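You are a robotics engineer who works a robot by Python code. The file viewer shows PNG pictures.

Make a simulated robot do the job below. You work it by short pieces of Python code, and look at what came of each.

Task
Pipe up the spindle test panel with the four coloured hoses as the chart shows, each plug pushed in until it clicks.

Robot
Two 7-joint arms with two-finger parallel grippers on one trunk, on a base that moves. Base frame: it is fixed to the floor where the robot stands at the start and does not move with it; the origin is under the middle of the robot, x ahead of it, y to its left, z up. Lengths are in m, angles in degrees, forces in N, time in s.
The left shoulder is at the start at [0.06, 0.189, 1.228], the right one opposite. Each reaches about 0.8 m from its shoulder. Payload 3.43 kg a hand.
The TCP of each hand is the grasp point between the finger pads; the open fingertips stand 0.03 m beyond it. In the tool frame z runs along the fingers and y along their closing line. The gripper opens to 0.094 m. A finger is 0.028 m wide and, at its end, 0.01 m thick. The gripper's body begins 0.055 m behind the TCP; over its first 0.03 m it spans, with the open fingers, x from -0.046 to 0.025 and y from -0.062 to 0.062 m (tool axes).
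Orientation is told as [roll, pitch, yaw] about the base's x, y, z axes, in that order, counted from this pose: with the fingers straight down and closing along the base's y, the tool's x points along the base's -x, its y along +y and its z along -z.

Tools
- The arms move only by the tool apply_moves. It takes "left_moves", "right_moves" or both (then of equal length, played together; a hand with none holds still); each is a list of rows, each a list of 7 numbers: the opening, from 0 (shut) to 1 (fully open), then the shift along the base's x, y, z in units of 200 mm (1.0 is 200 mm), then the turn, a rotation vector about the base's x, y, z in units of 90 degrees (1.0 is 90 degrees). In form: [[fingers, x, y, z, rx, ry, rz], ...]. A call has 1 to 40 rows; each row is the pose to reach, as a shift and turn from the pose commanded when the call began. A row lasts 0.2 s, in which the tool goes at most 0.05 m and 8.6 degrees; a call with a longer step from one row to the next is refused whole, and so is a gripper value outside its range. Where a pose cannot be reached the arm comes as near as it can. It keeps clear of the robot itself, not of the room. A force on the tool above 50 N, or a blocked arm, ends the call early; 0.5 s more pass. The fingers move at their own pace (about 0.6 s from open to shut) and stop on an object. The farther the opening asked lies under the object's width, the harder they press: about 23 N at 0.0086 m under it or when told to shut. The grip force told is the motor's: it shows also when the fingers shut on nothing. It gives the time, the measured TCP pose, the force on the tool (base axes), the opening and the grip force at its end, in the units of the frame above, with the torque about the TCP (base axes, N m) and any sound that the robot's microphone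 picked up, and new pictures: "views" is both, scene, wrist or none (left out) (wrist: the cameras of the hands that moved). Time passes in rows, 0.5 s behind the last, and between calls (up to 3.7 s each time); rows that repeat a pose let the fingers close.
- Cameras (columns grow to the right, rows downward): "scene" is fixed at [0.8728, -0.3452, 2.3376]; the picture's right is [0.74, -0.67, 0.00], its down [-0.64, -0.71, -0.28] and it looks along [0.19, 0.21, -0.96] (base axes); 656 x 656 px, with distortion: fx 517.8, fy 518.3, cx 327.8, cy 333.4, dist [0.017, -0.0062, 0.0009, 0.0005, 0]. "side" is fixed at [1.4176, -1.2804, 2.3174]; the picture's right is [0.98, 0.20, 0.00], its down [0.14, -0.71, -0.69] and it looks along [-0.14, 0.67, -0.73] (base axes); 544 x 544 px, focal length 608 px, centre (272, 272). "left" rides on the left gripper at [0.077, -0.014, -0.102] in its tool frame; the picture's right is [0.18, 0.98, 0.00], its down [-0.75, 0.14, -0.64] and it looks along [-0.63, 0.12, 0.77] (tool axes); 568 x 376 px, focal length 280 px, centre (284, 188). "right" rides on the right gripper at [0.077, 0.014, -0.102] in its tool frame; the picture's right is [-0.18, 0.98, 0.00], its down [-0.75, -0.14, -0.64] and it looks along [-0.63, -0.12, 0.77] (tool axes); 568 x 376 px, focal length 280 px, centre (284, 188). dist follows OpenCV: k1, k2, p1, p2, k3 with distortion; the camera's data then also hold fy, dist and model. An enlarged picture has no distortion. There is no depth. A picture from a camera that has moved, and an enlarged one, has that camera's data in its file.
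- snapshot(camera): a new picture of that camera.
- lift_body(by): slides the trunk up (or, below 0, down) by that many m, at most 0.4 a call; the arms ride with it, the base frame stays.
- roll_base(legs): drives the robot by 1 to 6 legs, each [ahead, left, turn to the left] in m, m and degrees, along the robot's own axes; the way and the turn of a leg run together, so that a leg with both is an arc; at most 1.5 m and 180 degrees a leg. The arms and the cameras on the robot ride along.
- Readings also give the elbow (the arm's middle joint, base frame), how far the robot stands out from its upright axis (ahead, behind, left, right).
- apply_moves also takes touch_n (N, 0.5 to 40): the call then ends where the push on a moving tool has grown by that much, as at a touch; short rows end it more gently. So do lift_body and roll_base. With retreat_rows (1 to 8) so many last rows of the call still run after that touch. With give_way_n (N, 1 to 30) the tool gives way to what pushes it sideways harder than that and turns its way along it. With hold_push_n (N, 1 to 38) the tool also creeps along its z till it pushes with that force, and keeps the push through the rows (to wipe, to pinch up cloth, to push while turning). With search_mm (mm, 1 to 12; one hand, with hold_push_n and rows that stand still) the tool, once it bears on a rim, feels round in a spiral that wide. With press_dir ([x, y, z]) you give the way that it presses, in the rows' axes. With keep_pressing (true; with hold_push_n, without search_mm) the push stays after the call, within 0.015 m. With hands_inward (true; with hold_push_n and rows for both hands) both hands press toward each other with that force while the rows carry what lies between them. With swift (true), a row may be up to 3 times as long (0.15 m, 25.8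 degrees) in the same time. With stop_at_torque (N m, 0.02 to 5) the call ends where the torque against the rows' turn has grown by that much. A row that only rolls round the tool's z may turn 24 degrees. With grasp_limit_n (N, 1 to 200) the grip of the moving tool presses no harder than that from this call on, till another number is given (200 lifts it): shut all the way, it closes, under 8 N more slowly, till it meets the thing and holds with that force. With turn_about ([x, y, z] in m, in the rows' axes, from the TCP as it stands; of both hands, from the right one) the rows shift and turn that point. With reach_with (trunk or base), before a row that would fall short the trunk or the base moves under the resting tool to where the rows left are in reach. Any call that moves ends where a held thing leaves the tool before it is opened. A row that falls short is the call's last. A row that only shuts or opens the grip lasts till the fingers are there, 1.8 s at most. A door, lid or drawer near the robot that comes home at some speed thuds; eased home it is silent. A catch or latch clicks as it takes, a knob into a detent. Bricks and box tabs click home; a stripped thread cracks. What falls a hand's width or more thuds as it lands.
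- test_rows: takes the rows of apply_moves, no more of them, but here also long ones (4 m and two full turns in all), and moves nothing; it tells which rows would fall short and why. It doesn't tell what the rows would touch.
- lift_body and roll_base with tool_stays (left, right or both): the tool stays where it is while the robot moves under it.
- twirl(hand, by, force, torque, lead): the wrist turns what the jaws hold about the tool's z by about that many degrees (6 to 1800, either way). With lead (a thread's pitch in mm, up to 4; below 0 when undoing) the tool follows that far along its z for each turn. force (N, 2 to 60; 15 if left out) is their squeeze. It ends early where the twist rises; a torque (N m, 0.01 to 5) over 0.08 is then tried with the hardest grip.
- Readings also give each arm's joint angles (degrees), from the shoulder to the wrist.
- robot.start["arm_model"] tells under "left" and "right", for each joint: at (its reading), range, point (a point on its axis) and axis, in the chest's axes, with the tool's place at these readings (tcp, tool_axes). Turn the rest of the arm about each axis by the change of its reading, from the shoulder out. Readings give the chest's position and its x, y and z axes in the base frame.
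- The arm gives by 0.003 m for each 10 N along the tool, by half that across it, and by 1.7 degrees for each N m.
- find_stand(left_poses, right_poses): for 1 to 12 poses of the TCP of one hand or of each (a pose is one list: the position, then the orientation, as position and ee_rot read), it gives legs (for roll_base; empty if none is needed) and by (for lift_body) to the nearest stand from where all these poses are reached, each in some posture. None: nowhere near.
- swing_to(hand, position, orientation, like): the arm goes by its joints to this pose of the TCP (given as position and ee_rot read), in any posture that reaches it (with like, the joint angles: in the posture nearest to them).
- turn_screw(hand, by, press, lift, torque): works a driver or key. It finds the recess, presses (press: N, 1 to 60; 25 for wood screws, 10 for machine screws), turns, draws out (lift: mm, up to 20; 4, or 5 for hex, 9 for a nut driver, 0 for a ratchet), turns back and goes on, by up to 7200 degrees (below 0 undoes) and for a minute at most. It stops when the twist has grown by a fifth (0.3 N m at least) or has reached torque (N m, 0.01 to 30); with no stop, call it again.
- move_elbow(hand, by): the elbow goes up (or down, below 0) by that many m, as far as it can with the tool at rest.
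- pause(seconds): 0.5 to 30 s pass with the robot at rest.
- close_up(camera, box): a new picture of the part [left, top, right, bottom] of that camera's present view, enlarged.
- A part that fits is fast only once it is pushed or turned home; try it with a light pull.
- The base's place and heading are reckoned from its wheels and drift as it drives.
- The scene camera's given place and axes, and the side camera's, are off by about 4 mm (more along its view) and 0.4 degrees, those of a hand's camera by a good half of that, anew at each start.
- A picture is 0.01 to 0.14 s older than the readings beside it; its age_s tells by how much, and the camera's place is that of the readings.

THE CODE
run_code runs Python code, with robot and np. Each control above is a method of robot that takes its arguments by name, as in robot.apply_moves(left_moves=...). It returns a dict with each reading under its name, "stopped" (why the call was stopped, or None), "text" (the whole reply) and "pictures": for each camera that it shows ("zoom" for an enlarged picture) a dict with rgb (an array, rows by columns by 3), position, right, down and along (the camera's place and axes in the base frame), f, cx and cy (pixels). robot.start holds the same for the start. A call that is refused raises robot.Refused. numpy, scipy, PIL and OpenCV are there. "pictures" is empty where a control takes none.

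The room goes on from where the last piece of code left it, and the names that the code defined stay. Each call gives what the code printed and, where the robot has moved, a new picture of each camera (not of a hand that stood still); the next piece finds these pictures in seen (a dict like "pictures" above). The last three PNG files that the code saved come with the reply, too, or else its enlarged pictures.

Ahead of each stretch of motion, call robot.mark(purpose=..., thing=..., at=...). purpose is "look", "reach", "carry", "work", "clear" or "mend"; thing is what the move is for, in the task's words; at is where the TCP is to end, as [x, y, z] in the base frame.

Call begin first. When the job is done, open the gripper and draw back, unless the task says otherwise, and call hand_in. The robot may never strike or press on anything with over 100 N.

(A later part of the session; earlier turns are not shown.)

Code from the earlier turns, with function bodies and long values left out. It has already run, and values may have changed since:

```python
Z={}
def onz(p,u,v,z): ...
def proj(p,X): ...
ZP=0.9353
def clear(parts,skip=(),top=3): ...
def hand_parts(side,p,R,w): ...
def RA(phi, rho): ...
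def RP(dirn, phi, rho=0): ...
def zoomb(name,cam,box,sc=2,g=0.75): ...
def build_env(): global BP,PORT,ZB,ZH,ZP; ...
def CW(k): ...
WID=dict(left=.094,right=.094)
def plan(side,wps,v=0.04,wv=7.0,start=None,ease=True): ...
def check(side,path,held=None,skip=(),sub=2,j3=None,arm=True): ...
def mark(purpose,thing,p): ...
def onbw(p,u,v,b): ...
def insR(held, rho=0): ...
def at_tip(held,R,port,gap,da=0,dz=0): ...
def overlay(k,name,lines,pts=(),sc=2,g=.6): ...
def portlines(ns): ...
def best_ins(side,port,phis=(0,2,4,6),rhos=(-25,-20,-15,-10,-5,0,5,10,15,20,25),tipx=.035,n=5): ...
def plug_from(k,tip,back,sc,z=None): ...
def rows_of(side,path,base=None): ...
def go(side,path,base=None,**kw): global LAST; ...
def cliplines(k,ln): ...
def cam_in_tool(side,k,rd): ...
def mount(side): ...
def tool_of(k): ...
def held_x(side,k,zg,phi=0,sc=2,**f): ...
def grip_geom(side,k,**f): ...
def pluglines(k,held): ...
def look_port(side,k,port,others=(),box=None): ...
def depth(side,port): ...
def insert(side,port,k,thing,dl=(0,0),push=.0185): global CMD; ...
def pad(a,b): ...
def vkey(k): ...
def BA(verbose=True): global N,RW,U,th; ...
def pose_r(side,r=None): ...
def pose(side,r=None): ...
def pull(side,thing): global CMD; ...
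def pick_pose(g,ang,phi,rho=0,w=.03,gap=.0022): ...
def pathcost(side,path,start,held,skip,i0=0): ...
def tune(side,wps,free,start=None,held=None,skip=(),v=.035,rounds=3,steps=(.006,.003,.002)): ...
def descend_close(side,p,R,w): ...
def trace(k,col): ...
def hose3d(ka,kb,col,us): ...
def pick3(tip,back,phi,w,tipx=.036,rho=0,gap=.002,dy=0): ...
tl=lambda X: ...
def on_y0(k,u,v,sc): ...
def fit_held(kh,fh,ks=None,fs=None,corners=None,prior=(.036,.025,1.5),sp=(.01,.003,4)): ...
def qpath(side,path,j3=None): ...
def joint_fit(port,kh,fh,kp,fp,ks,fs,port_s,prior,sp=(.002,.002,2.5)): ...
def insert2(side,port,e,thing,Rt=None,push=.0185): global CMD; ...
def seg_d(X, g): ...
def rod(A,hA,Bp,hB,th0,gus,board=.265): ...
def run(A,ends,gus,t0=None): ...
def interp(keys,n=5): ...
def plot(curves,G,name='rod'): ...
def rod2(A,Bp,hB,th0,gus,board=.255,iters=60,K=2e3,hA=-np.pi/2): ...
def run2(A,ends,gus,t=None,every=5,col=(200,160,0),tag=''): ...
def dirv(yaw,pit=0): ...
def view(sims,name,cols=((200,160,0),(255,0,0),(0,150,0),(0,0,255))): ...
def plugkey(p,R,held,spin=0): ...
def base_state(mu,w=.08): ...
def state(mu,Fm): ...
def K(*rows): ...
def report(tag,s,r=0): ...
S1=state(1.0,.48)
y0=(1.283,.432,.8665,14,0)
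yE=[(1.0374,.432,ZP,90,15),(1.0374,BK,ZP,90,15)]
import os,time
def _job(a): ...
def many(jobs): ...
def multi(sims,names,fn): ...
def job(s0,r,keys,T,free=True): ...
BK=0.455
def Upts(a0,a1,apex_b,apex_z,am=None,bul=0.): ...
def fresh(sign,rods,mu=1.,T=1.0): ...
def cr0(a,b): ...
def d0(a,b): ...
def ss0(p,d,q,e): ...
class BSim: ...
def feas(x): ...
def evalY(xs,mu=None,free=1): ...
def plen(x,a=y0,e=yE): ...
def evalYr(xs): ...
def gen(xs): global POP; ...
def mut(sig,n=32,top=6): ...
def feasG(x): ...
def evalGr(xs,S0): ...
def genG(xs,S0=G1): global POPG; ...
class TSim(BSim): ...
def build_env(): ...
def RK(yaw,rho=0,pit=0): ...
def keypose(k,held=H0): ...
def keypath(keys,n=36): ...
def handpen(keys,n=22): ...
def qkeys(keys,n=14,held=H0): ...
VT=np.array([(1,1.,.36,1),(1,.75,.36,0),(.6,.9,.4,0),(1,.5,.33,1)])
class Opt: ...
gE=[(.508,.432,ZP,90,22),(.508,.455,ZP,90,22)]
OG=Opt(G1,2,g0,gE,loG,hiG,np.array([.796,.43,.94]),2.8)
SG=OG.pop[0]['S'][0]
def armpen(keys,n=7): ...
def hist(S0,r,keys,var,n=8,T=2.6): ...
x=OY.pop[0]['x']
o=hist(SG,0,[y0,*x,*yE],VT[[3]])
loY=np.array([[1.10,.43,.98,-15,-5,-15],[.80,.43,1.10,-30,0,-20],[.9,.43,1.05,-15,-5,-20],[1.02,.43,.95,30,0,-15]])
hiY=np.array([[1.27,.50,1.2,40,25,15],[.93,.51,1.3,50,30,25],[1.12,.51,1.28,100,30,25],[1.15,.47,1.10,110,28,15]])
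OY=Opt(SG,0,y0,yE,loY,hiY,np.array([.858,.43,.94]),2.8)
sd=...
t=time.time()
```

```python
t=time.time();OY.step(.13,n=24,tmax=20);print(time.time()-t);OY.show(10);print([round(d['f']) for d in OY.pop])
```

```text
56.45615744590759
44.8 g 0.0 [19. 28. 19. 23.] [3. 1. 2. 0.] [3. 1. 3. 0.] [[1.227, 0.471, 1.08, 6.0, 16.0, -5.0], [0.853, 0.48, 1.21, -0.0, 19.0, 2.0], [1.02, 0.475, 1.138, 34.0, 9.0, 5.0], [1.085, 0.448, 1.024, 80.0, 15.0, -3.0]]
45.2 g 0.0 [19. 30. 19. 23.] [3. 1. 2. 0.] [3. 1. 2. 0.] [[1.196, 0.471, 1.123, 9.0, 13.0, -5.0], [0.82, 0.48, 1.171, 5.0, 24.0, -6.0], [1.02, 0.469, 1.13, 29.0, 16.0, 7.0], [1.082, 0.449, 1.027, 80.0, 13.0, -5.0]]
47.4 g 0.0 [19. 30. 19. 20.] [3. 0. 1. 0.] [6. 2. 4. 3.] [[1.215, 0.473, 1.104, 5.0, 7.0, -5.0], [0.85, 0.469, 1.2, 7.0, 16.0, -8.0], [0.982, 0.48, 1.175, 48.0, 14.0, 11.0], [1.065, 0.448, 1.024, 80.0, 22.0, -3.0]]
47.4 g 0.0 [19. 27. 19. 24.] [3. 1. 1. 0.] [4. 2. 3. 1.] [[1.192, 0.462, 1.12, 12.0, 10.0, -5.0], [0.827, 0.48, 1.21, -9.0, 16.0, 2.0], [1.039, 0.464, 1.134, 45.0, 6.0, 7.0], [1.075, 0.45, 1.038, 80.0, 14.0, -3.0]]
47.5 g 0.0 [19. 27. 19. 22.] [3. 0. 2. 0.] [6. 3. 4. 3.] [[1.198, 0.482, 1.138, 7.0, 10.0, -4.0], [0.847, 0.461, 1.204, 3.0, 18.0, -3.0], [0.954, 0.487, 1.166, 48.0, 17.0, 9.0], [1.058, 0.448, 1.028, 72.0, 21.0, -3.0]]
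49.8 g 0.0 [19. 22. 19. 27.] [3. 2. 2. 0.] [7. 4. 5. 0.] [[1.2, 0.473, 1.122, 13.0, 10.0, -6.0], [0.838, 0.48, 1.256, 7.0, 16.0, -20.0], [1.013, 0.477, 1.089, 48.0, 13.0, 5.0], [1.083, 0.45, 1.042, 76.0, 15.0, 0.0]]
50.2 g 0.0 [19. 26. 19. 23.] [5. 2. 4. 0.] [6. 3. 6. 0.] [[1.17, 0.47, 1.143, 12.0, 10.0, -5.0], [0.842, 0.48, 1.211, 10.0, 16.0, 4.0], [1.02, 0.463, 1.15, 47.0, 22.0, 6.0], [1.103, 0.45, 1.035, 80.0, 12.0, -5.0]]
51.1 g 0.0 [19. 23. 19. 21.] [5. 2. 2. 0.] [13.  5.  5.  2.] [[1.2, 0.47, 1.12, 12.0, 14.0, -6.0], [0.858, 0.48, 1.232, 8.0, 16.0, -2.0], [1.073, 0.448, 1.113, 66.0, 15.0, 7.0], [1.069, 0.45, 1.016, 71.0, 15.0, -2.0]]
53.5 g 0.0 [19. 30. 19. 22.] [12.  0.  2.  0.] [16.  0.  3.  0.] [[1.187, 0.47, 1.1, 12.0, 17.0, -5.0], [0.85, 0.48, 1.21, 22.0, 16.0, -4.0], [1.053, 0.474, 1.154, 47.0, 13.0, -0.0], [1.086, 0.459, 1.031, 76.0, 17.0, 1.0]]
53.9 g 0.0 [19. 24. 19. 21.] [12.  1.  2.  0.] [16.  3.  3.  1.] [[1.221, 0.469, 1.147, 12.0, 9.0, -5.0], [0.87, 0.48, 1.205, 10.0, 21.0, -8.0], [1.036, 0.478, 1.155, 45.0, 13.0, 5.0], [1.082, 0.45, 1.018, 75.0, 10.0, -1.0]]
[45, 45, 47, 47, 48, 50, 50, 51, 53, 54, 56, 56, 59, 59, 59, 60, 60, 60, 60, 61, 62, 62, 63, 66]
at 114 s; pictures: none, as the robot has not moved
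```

```python
xYs=[np.array([[1.215,.471,1.09,8,13,-5],[.85,.48,1.2,0,19,0],[1.02,.473,1.135,33,12,6],[1.083,.448,1.025,80,15,-3]]),np.array([[1.2,.471,1.1,8,13,-5],[.86,.48,1.19,0,19,0],[1.0,.473,1.14,30,14,6],[1.07,.448,1.02,75,15,-3]])]
V8=np.array([(1,1.,.36,1),(1,.75,.36,0),(.6,.9,.4,0),(1,.5,.33,1),(1,1.,.48,0),(.8,.6,.48,1),(.8,.8,.3,1),(.4,.8,.4,0)])
t=time.time();v=np.tile(V8,(2,1));b=TSim(S1,16,mu=v[:,0],ms=v[:,1],Fmax=v[:,2],gj=v[:,3]);b.run(3.2,0,[K(y0,*map(tuple,x),*yE) for x in xYs for _ in range(8)]);b.run(.5);b.rep('Y first')
Y1=b.get(5);Y1.free=False
Y1.add([[.796,BK,ZP],[.825,.425,.96],[.9,.42,.975],[1.05,.43,.965],[1.14,.44,.91],[1.215,.455,.874]],[0,-1,0],dirv(8,14));Y1.run(.6);Y1.free=True
g0=(1.215,.455,.874,8,0,14);xGs=[OG.pop[0]['x'],np.array([[1.15,.46,1.07,22,8,-2],[.89,.473,1.22,85,6,-12],[.58,.458,1.165,143,15,-16],[.487,.431,.985,114,21,-4]])]
b=TSim(Y1,16,mu=v[:,0],ms=v[:,1],Fmax=v[:,2],gj=v[:,3]);b.run(3.2,2,[K(g0,*map(tuple,x),*gE) for x in xGs for _ in range(8)]);b.run(.6);b.rep('then G');print(time.time()-t)
multi([Y1,b.get(0),b.get(1),b.get(6)],list('s016'),'m1')
```

```text
Y first
  mu 1.0 ms 1.0 Fmax 0.36 gj 1.0 | c [ -7. -17.] rot -2.8 tilt 0.0 max 2.8 Mt/Mr 0.76 F [ 0.22 -0.21 -0.24] Fz 0.12
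  mu 1.0 ms 0.75 Fmax 0.36 gj 0.0 | c [ -7. -18.] rot -3.0 tilt 0.0 max 2.5 Mt/Mr 0.65 F [ 0.11 -0.24 -0.14] Fz 0.11
  mu 0.6 ms 0.9 Fmax 0.4 gj 0.0 | c [ -7. -17.] rot -2.8 tilt 0.0 max 1.7 Mt/Mr 0.83 F [ 0.11 -0.24 -0.25] Fz 0.1
  mu 1.0 ms 0.5 Fmax 0.33 gj 1.0 | c [ -2. -25.] rot -4.2 tilt 0.0 max 0.0 Mt/Mr 0.38 F [ 0.14 -0.2  -0.21] Fz 0.11
  mu 1.0 ms 1.0 Fmax 0.48 gj 0.0 | c [ -8. -17.] rot -2.7 tilt 0.0 max 2.8 Mt/Mr 0.82 F [ 0.11 -0.27 -0.15] Fz 0.09
  mu 0.8 ms 0.6 Fmax 0.48 gj 1.0 | c [ -8. -17.] rot -2.7 tilt 0.0 max 0.0 Mt/Mr 0.46 F [ 0.19 -0.24 -0.26] Fz 0.1
  mu 0.8 ms 0.8 Fmax 0.3 gj 1.0 | c [ -3. -22.] rot -4.1 tilt 0.0 max 2.0 Mt/Mr 0.77 F [ 0.14 -0.22 -0.23] Fz 0.12
  mu 0.4 ms 0.8 Fmax 0.4 gj 0.0 | c [ -7. -17.] rot -2.9 tilt 0.0 max 1.1 Mt/Mr 0.77 F [ 0.12 -0.24 -0.25] Fz 0.09
  mu 1.0 ms 1.0 Fmax 0.36 gj 1.0 | c [ -7. -17.] rot -2.9 tilt 0.0 max 4.2 Mt/Mr 0.85 F [ 0.23 -0.22 -0.25] Fz 0.1
  mu 1.0 ms 0.75 Fmax 0.36 gj 0.0 | c [ -7. -18.] rot -3.2 tilt 0.0 max 3.1 Mt/Mr 0.52 F [ 0.18 -0.2  -0.2 ] Fz 0.11
  mu 0.6 ms 0.9 Fmax 0.4 gj 0.0 | c [ -7. -18.] rot -3.0 tilt 0.0 max 2.6 Mt/Mr 0.88 F [ 0.13 -0.25 -0.26] Fz 0.08
  mu 1.0 ms 0.5 Fmax 0.33 gj 1.0 | c [ -5. -26.] rot -4.9 tilt 0.0 max 0.0 Mt/Mr 0.38 F [ 0.14 -0.21 -0.22] Fz 0.11
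  mu 1.0 ms 1.0 Fmax 0.48 gj 0.0 | c [ -8. -17.] rot -2.8 tilt 0.0 max 2.9 Mt/Mr 0.71 F [ 0.17 -0.23 -0.22] Fz 0.09
  mu 0.8 ms 0.6 Fmax 0.48 gj 1.0 | c [ -8. -17.] rot -2.7 tilt 0.0 max 0.0 Mt/Mr 0.51 F [ 0.19 -0.25 -0.28] Fz 0.09
  mu 0.8 ms 0.8 Fmax 0.3 gj 1.0 | c [ -5. -22.] rot -4.5 tilt 0.0 max 2.9 Mt/Mr 0.75 F [ 0.16 -0.22 -0.24] Fz 0.11
  mu 0.4 ms 0.8 Fmax 0.4 gj 0.0 | c [ -7. -17.] rot -3.0 tilt 0.0 max 1.7 Mt/Mr 0.83 F [ 0.12 -0.25 -0.26] Fz 0.07
then G
  mu 1.0 ms 1.0 Fmax 0.36 gj 1.0 | c [ -7. -17.] rot -2.7 tilt 4.4 max 5.5 Mt/Mr 0.72 F [ 0.12 -0.34 -0.18] Fz 0.19
  mu 1.0 ms 0.75 Fmax 0.36 gj 0.0 | c [ -7. -19.] rot -3.2 tilt 0.2 max 2.7 Mt/Mr 1.0 F [ 0.19 -0.39 -0.11] Fz 0.17
  mu 0.6 ms 0.9 Fmax 0.4 gj 0.0 | c [ -6. -19.] rot -3.0 tilt 10.4 max 10.4 Mt/Mr 1.04 F [ 0.23 -0.34 -0.06] Fz 0.17
  mu 1.0 ms 0.5 Fmax 0.33 gj 1.0 | c [ -4. -27.] rot -5.4 tilt 0.0 max 0.0 Mt/Mr 0.48 F [ 0.13 -0.37 -0.14] Fz 0.13
  mu 1.0 ms 1.0 Fmax 0.48 gj 0.0 | c [ -8. -17.] rot -2.7 tilt 8.3 max 8.4 Mt/Mr 1.01 F [ 0.18 -0.34 -0.09] Fz 0.17
  mu 0.8 ms 0.6 Fmax 0.48 gj 1.0 | c [ -7. -18.] rot -2.9 tilt 0.0 max 0.0 Mt/Mr 0.82 F [ 0.16 -0.4  -0.22] Fz 0.1
  mu 0.8 ms 0.8 Fmax 0.3 gj 1.0 | c [ -5. -25.] rot -4.6 tilt 0.0 max 4.6 Mt/Mr 0.75 F [ 0.11 -0.35 -0.13] Fz 0.15
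  mu 0.4 ms 0.8 Fmax 0.4 gj 0.0 | c [ -7. -19.] rot -3.1 tilt 6.6 max 6.7 Mt/Mr 1.0 F [ 0.19 -0.36 -0.08] Fz 0.17
  mu 1.0 ms 1.0 Fmax 0.36 gj 1.0 | c [ -8. -17.] rot -2.7 tilt 10.7 max 10.8 Mt/Mr 0.98 F [ 0.08 -0.25 -0.09] Fz 0.2
  mu 1.0 ms 0.75 Fmax 0.36 gj 0.0 | c [ -7. -18.] rot -3.0 tilt 5.5 max 5.5 Mt/Mr 1.01 F [ 0.06 -0.35 -0.06] Fz 0.21
  mu 0.6 ms 0.9 Fmax 0.4 gj 0.0 | c [ -7. -17.] rot -2.7 tilt 10.5 max 11.0 Mt/Mr 1.01 F [ 0.18 -0.32 -0.07] Fz 0.18
  mu 1.0 ms 0.5 Fmax 0.33 gj 1.0 | c [ -6. -25.] rot -6.0 tilt 0.0 max 0.0 Mt/Mr 0.67 F [ 0.1  -0.33 -0.14] Fz 0.15
  mu 1.0 ms 1.0 Fmax 0.48 gj 0.0 | c [ -8. -17.] rot -2.7 tilt 6.7 max 6.8 Mt/Mr 1.01 F [ 0.06 -0.34 -0.06] Fz 0.21
  mu 0.8 ms 0.6 Fmax 0.48 gj 1.0 | c [ -7. -18.] rot -3.3 tilt 0.0 max 0.6 Mt/Mr 0.86 F [ 0.12 -0.39 -0.19] Fz 0.1
  mu 0.8 ms 0.8 Fmax 0.3 gj 1.0 | c [ -7. -17.] rot -2.8 tilt 9.7 max 9.8 Mt/Mr 0.98 F [ 0.08 -0.26 -0.09] Fz 0.19
  mu 0.4 ms 0.8 Fmax 0.4 gj 0.0 | c [ -4. -23.] rot -3.5 tilt 6.2 max 6.4 Mt/Mr 1.03 F [ 0.22 -0.37 -0.08] Fz 0.13
42.17482376098633
at 114 s; pictures: m1.png
```

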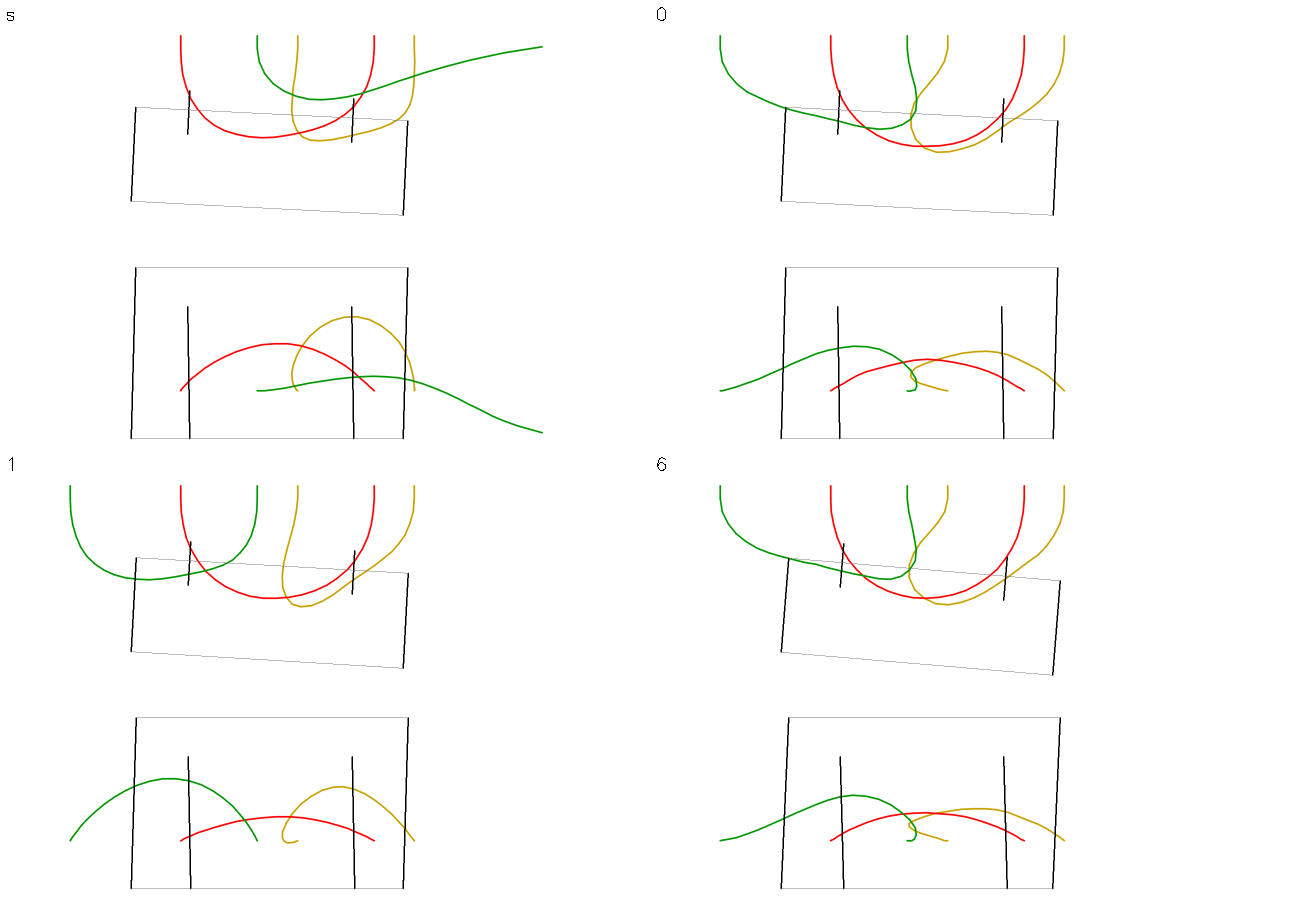

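```python
loG=np.array([[1.05,.43,1.0,-10,-5,-20],[.7,.43,1.15,0,-5,-30],[.48,.43,1.05,50,-5,-25],[.46,.42,.98,70,10,-15]]);hiG=np.array([[1.22,.50,1.25,70,25,20],[1.05,.51,1.35,130,30,15],[.75,.51,1.3,160,30,15],[.56,.46,1.12,140,30,10]])
OG2=Opt(Y1,2,g0,gE,loG,hiG,np.array([.796,.44,.94]),3.0)
sd=[np.array(v,float) for v in([[1.18,.475,1.12,10,10,-8],[.88,.485,1.28,45,20,-18],[.57,.47,1.2,135,18,-18],[.485,.435,.99,114,21,-4]],[[1.16,.475,1.15,20,10,-8],[.85,.485,1.29,90,10,-25],[.57,.47,1.2,145,15,-20],[.485,.435,.99,114,21,-4]])]
t=time.time();OG2.step(.13,seeds=sd,n=24,tmax=20);print(time.time()-t);OG2.show(10);print([round(d['f']) for d in OG2.pop]);multi(OG2.pop[0]['S'],list('0123'),'m1')
```

```text
61.90064978599548
53.5 g 0.0 [18. 18. 18. 21.] [6. 5. 6. 0.] [6. 5. 6. 1.] [[1.144, 0.486, 1.154, 10.0, 10.0, -8.0], [0.808, 0.462, 1.28, 35.0, 17.0, -19.0], [0.57, 0.485, 1.171, 118.0, 18.0, -18.0], [0.485, 0.435, 0.99, 107.0, 21.0, -4.0]]
53.8 g 0.0 [18. 18. 18. 21.] [6. 5. 6. 0.] [6. 5. 6. 0.] [[1.18, 0.475, 1.088, 10.0, 13.0, -6.0], [0.88, 0.493, 1.255, 51.0, 20.0, -18.0], [0.57, 0.47, 1.2, 123.0, 16.0, -20.0], [0.481, 0.434, 0.99, 105.0, 21.0, -6.0]]
56.5 g 0.0 [18. 18. 18. 25.] [7. 5. 7. 0.] [7. 6. 7. 1.] [[1.174, 0.471, 1.059, 8.0, 6.0, -8.0], [0.88, 0.496, 1.28, 53.0, 20.0, -13.0], [0.587, 0.463, 1.157, 146.0, 18.0, -19.0], [0.485, 0.435, 1.022, 114.0, 14.0, -4.0]]
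57.1 g 0.0 [18. 18. 18. 23.] [6. 6. 8. 0.] [6. 6. 8. 0.] [[1.168, 0.475, 1.132, 26.0, 3.0, -8.0], [0.863, 0.491, 1.315, 71.0, 8.0, -24.0], [0.599, 0.47, 1.184, 141.0, 16.0, -18.0], [0.487, 0.428, 1.018, 114.0, 21.0, -10.0]]
58.0 g 0.0 [18. 18. 18. 25.] [9. 5. 6. 0.] [9. 5. 7. 1.] [[1.137, 0.471, 1.183, 10.0, 12.0, -10.0], [0.88, 0.498, 1.3, 45.0, 20.0, -18.0], [0.57, 0.47, 1.152, 128.0, 25.0, -18.0], [0.47, 0.431, 0.99, 116.0, 24.0, -4.0]]
59.9 g 1.4 [18. 18. 18. 22.] [9. 6. 7. 0.] [9. 6. 7. 0.] [[1.165, 0.461, 1.14, 21.0, 6.0, -2.0], [0.867, 0.496, 1.302, 92.0, 6.0, -19.0], [0.55, 0.47, 1.2, 141.0, 15.0, -16.0], [0.485, 0.432, 1.011, 114.0, 21.0, -5.0]]
60.7 g 0.0 [18. 18. 18. 23.] [9. 7. 7. 0.] [9. 7. 7. 0.] [[1.142, 0.472, 1.171, 16.0, 8.0, -1.0], [0.85, 0.484, 1.335, 80.0, 10.0, -30.0], [0.57, 0.458, 1.151, 145.0, 16.0, -20.0], [0.489, 0.433, 0.984, 114.0, 22.0, -4.0]]
60.9 g 0.5 [18. 18. 18. 22.] [10.  6.  7.  0.] [10.  6.  7.  0.] [[1.15, 0.469, 1.139, 2.0, 12.0, -8.0], [0.937, 0.487, 1.282, 71.0, 13.0, -21.0], [0.57, 0.473, 1.238, 141.0, 8.0, -19.0], [0.485, 0.435, 0.99, 106.0, 21.0, -4.0]]
62.3 g 0.0 [18. 24. 20. 23.] [11.  3.  9.  0.] [11.  4.  9.  0.] [[1.138, 0.475, 1.107, 12.0, 10.0, -19.0], [0.909, 0.484, 1.307, 52.0, 24.0, -20.0], [0.545, 0.47, 1.2, 135.0, 13.0, -18.0], [0.474, 0.431, 0.99, 114.0, 21.0, -7.0]]
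64.6 g 5.2 [18. 18. 18. 22.] [9. 6. 7. 0.] [9. 6. 7. 0.] [[1.158, 0.475, 1.15, 20.0, 10.0, -8.0], [0.85, 0.474, 1.266, 90.0, 10.0, -27.0], [0.553, 0.467, 1.2, 155.0, 12.0, -20.0], [0.485, 0.435, 0.985, 103.0, 19.0, -0.0]]
[54, 54, 57, 57, 58, 60, 61, 61, 62, 65, 67, 69, 74, 84, 94, 107]
at 114 s; pictures: m1.png
```

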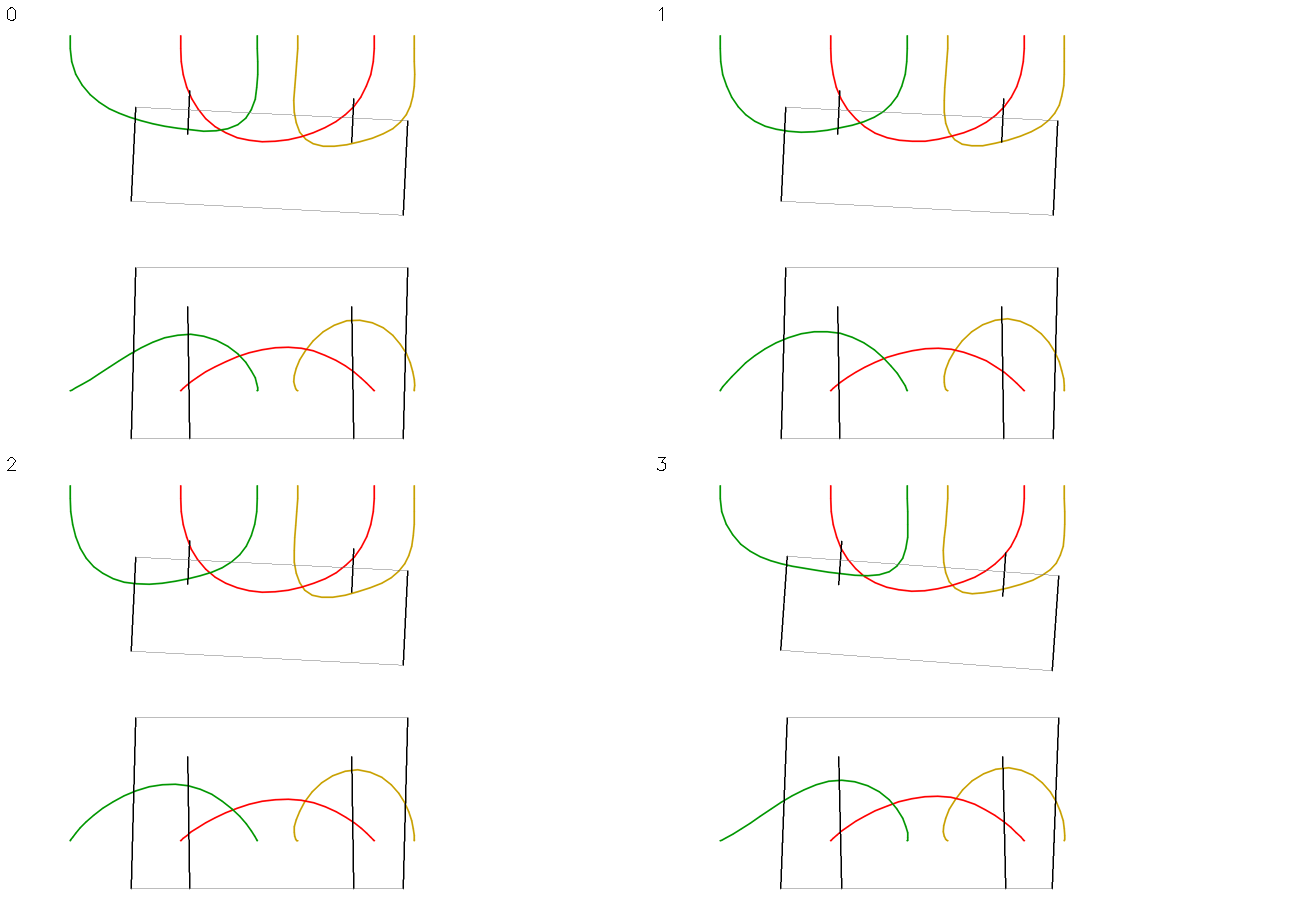

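```python
zoomb('y1','scene',[405,335,455,385],sc=1.5);zoomb('y2','side',[292,342,342,392],sc=1.5);zoomb('sg0','scene',[160,340,380,460],sc=2)
print(Z['y1']['rgb'].shape,Z['y2']['rgb'].shape,Z['sg0']['rgb'].shape)
for k in('y1','y2'):print([(proj(CW(k),np.array(p))*1.5).round() for p in([1.33,.445,ZH],[1.28,.43,ZH])])
```

```text
(656, 656, 3) (544, 544, 3) (656, 656, 3)
[array([707., 362.]), array([405., 525.])]
[array([580., 469.]), array([304., 361.])]
at 114 s; pictures: y1.png, y2.png, sg0.png
```

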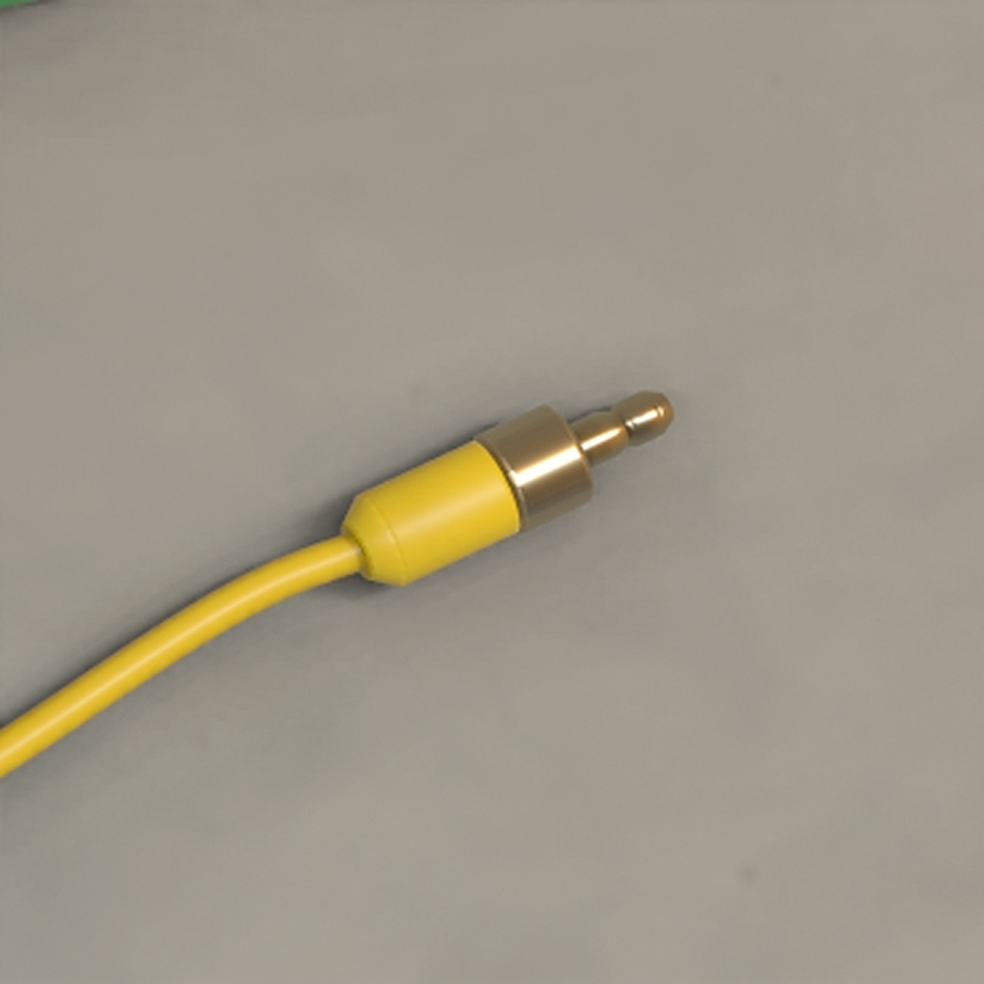

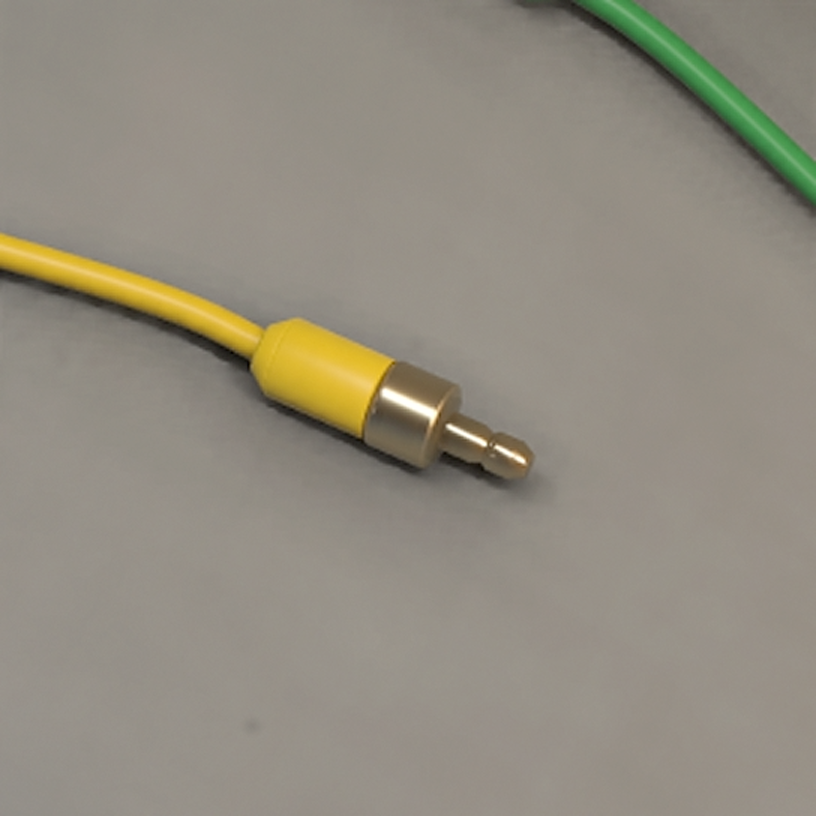

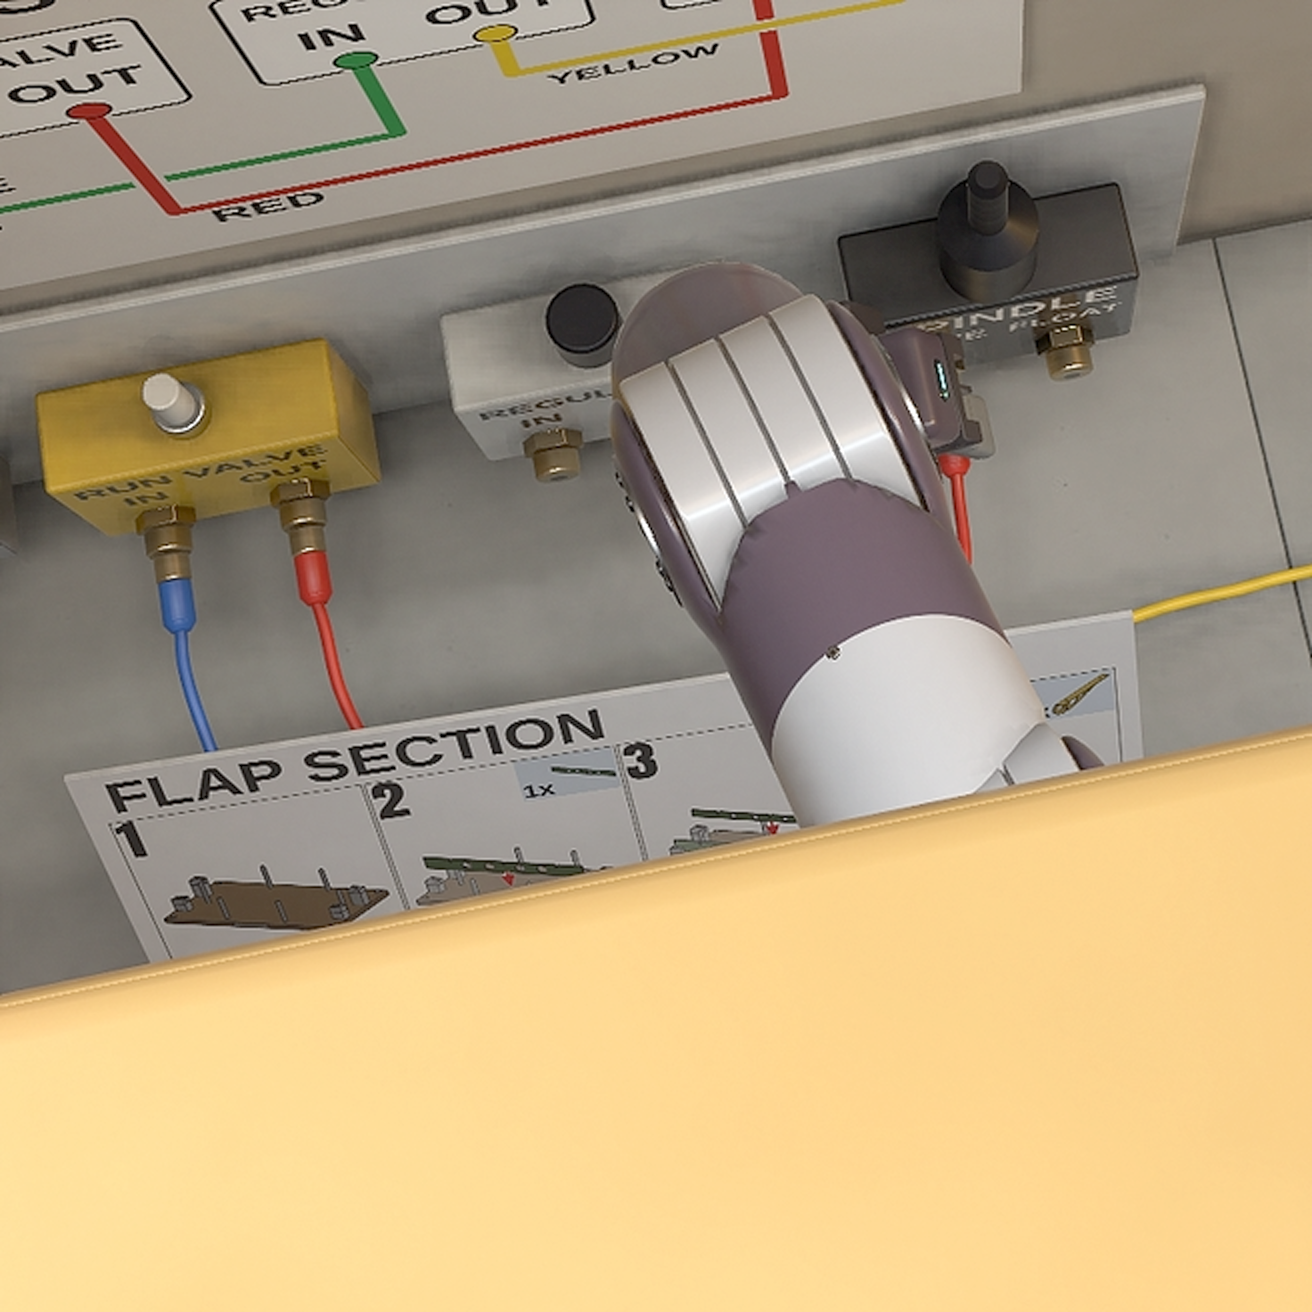

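```python
g,ang=plug_from('y1',(672,406),(352,553),1.5);plug_from('y2',(531,467),(258,345),1.5)
def signnow(name,tl=None,tr=None,sc=2):
    for n,uv,o in(('tl',tl,(.613,.373)),('tr',tr,(1.032,.371))):
        if uv:p=onz(CW(name),uv[0]/sc,uv[1]/sc,1.1232);print(n,p.round(4),'offset mm',((p[:2]-o)*1000).round())
signnow('sg0',(65,775),(1132,612))
g=g+[-.001,.002,0];pg,Rg,zg=pick_pose(g,ang,0,0,.03);print(pg,zg)
p0,R0=pose('right');up=-R0[:,2]
wps=[(p0+up*.022+[0,-.003,0],R0,.03),(p0+up*.03+[.02,-.02,.012],RA(-2,-18),.03),([1.09,.44,1.0],RP(80,-1,-5),.03),([1.21,.435,.985],RP(42,0,0),.03),(pg+[-.004,0,.042],Rg,.03)]
WID['right']=.03
rest=plan('right',wps,start=(p0,R0),v=.035);path=[(p0,R0,.022),(p0,R0,.03)]+rest
check('right',path,skip=(('fing','plug_DRIVE'),));qpath('right',path);WID['right']=0
print(robot.test_rows(right_moves=rows_of('right',path,CMD))['text'])
```

```text
tip [1.3232 0.4396 0.8663] back [1.2713 0.4276 0.8663] L 0.0533 dir 13.0 grip [1.2888 0.4317 0.8663]
tip [1.3235 0.4396 0.8663] back [1.2718 0.4273 0.8663] L 0.0531 dir 13.3 grip [1.2892 0.4314 0.8663]
tl [0.6072 0.3659 1.1232] offset mm [-6. -7.]
tr [1.0256 0.3444 1.1232] offset mm [ -6. -27.]
[1.2878 0.4337 0.8905] 0.02420000000000011
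19 rows; end q [41. 66. 34. 49.  0. 31. 36.] gamma 59 [(-2.9, 0, 'fing', 'port_DRIVE'), (-0.3, 6, 'cam', 'sign'), (5.7, 0, 'fing', 'hex_DRIVE'), (9.0, 0, 'box', 'blk_spi'), (12.8, 0, 'fing', 'blk_spi'), (14.6, 0, 'body', 'blk_spi'), (15.4, 0, 'body', 'blk_reg'), (17.0, 0, 'box', 'blk_reg'), (19.2, 0, 'body', 'spindle')]
[[-54, 31, 65], [-54, 31, 65], [-53, 31, 64], [-55, 25, 64], [-54, 17, 58], [-47, 14, 47], [-34, 12, 30], [-20, 13, 15], [-12, 15, 8], [-6, 17, 6], [-3, 18, 6], [-1, 20, 9], [0, 22, 12], [0, 23, 16], [0, 25, 21], [0, 27, 25], [0, 29, 30], [0, 30, 34], [0, 31, 36]]
every row is in reach
at 114 s; pictures: scene, side
```

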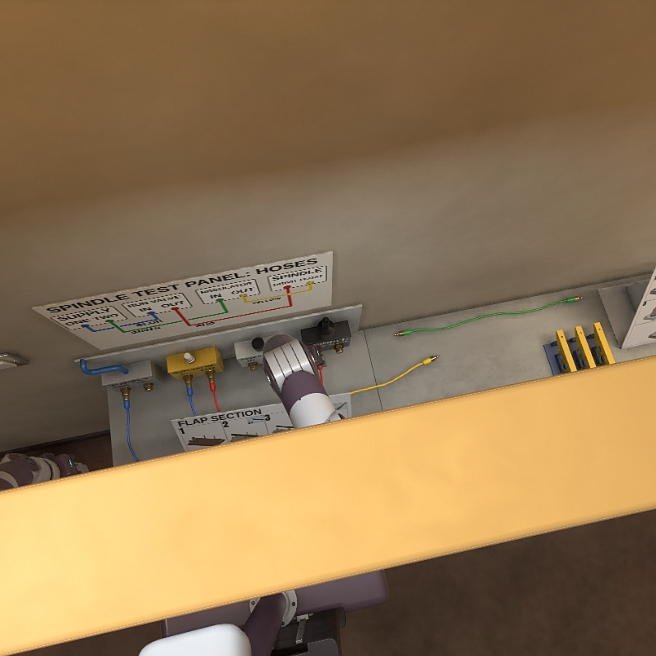

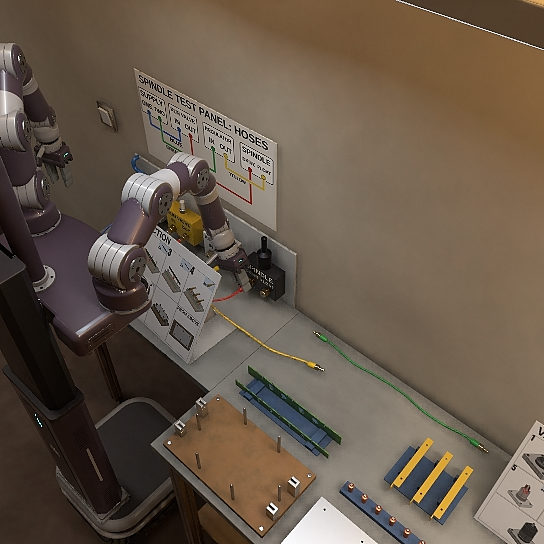

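```python
WID['right']=.03
wps=[(p0+up*.02+[0,-.002,0],R0,.03),([.99,.458,.982],RA(-2,-19),.03),([1.045,.455,.985],RP(88,-1,-10),.03),([1.12,.452,.985],RP(75,0,-3),.03),([1.22,.442,.975],RP(40,0,0),.03),(pg+[-.004,0,.042],Rg,.03)]
wps=tune('right',wps,{1:[1,2],2:[1,2],3:[1,2]},start=(p0,R0),skip=(('fing','port_DRIVE'),))
rest=plan('right',wps,start=(p0,R0),v=.035);path=[(p0,R0,.022),(p0,R0,.03)]+rest
check('right',path,skip=());qpath('right',path);WID['right']=0
print([ (p.round(3).tolist()) for p,R,w in path])
print(robot.test_rows(right_moves=rows_of('right',path,CMD))['text'])
```

```text
[array([0.9592, 0.4712, 0.9725]), array([0.99 , 0.456, 0.993]), array([1.045, 0.45 , 0.968]), array([1.12 , 0.452, 0.985]), array([1.22 , 0.442, 0.975]), array([1.2838, 0.4337, 0.9325])] 0.088
19 rows; end q [41. 66. 34. 49.  0. 31. 36.] gamma 59 [(-6.1, 0, 'fing', 'plug_DRIVE'), (-2.9, 0, 'fing', 'port_DRIVE'), (5.7, 0, 'fing', 'hex_DRIVE'), (9.0, 0, 'box', 'blk_spi'), (12.8, 0, 'fing', 'blk_spi'), (12.8, 4, 'cam', 'sign'), (14.6, 0, 'body', 'blk_spi'), (14.7, 4, 'box', 'spindle'), (15.4, 0, 'body', 'blk_reg')]
[[-54, 31, 65], [-54, 31, 65], [-53, 31, 64], [-56, 26, 64], [-58, 19, 60], [-52, 14, 49], [-34, 13, 28], [-16, 15, 10], [-9, 18, 5], [-5, 20, 5], [-3, 22, 6], [-2, 23, 9], [0, 23, 12], [0, 25, 16], [0, 26, 21], [1, 28, 25], [0, 29, 30], [0, 31, 34], [0, 31, 36]]
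[[0.968, 0.474, 0.954], [0.968, 0.474, 0.954], [0.96, 0.472, 0.969], [0.978, 0.46, 0.99], [1.009, 0.453, 0.986], [1.038, 0.45, 0.969], [1.07, 0.451, 0.972], [1.101, 0.452, 0.982], [1.129, 0.452, 0.985], [1.151, 0.451, 0.984], [1.171, 0.449, 0.983], [1.188, 0.447, 0.981], [1.204, 0.444, 0.978], [1.221, 0.442, 0.975], [1.238, 0.44, 0.969], [1.254, 0.438, 0.959], [1.269, 0.436, 0.946], [1.28, 0.434, 0.937], [1.284, 0.434, 0.933]]
every row is in reach
at 114 s; pictures: scene, side
```

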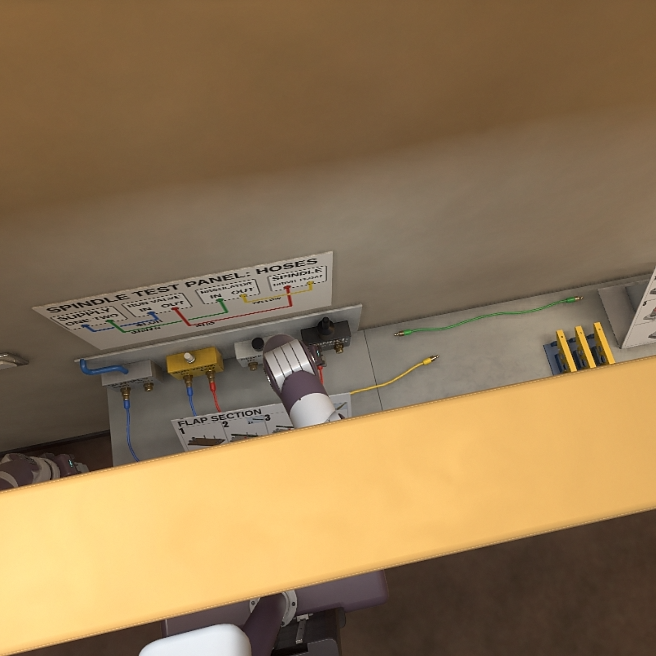

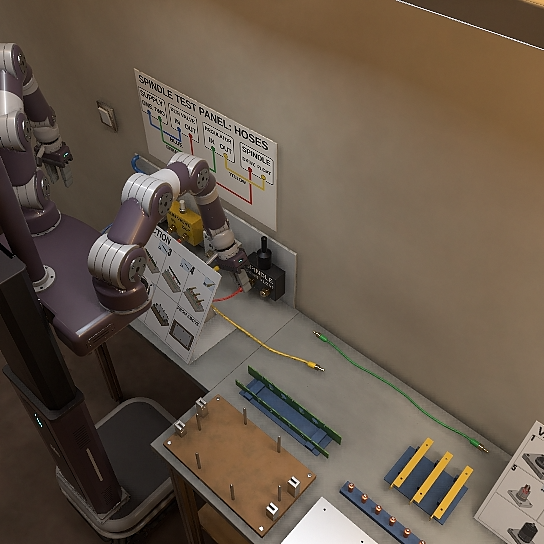

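```python
WID['right']=.03
wps=[(p0+up*.02+[0,-.002,0],R0,.03),([.99,.457,.987],RA(-2,-19),.03),([1.045,.452,.98],RP(89,-1,-10),.03),([1.12,.452,.977],RP(77,0,-3),.03),([1.22,.442,.968],RP(42,0,0),.03),(pg+[-.004,0,.042],Rg,.03)]
rest=plan('right',wps,start=(p0,R0),v=.03);path=[(p0,R0,.022),(p0,R0,.03)]+rest
check('right',path[3:],skip=());WID['right']=0
cl=min(clear(hand_parts('right',p,R,.03),top=1)[0][0] for p,R,w in path[3:8]);print(cl)
if cl>8:
    mark('reach','free plug of the yellow hose',pg)
    r=go('right',path,CMD)
    zoomb('h1','right',[190,60,390,192],sc=2);zoomb('sg1','scene',[160,340,380,460],sc=2)
    print(pose('right'))
```

```text
17 rows; end q [41. 66. 34. 49.  0. 31. 36.] gamma 59 [(-5.1, 0, 'fing', 'plug_DRIVE'), (10.8, 0, 'fing', 'port_DRIVE'), (13.2, 1, 'box', 'spindle'), (14.4, 1, 'cam', 'sign'), (14.7, 0, 'fing', 'hex_DRIVE'), (17.4, 0, 'fing', 'blk_spi')]
9.0
t 119.2 stopped None chest [0.7903 0.0214 1.347 ]
right [1.2814 0.4339 0.9324] x [-0.522 -0.846 -0.105] z [ 0.23  -0.022 -0.973] F [-0.1  0.1 -0.1] T [0.01 0.01 0.03] open 0.0294 0.1 q [40.7, 78.5, 2.7, 73.8, -0.2, 24.9, 36.4]
  > right joints allow a turn about the tool's z of: [130.0, -210.0]
(array([1.2814, 0.4339, 0.9324]), array([[-0.522 , -0.8212,  0.2305],
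       [-0.8464,  0.532 , -0.0215],
       [-0.1049, -0.2063, -0.9728]]))
at 119 s; pictures: scene, right, side, h1.png, sg1.png
```

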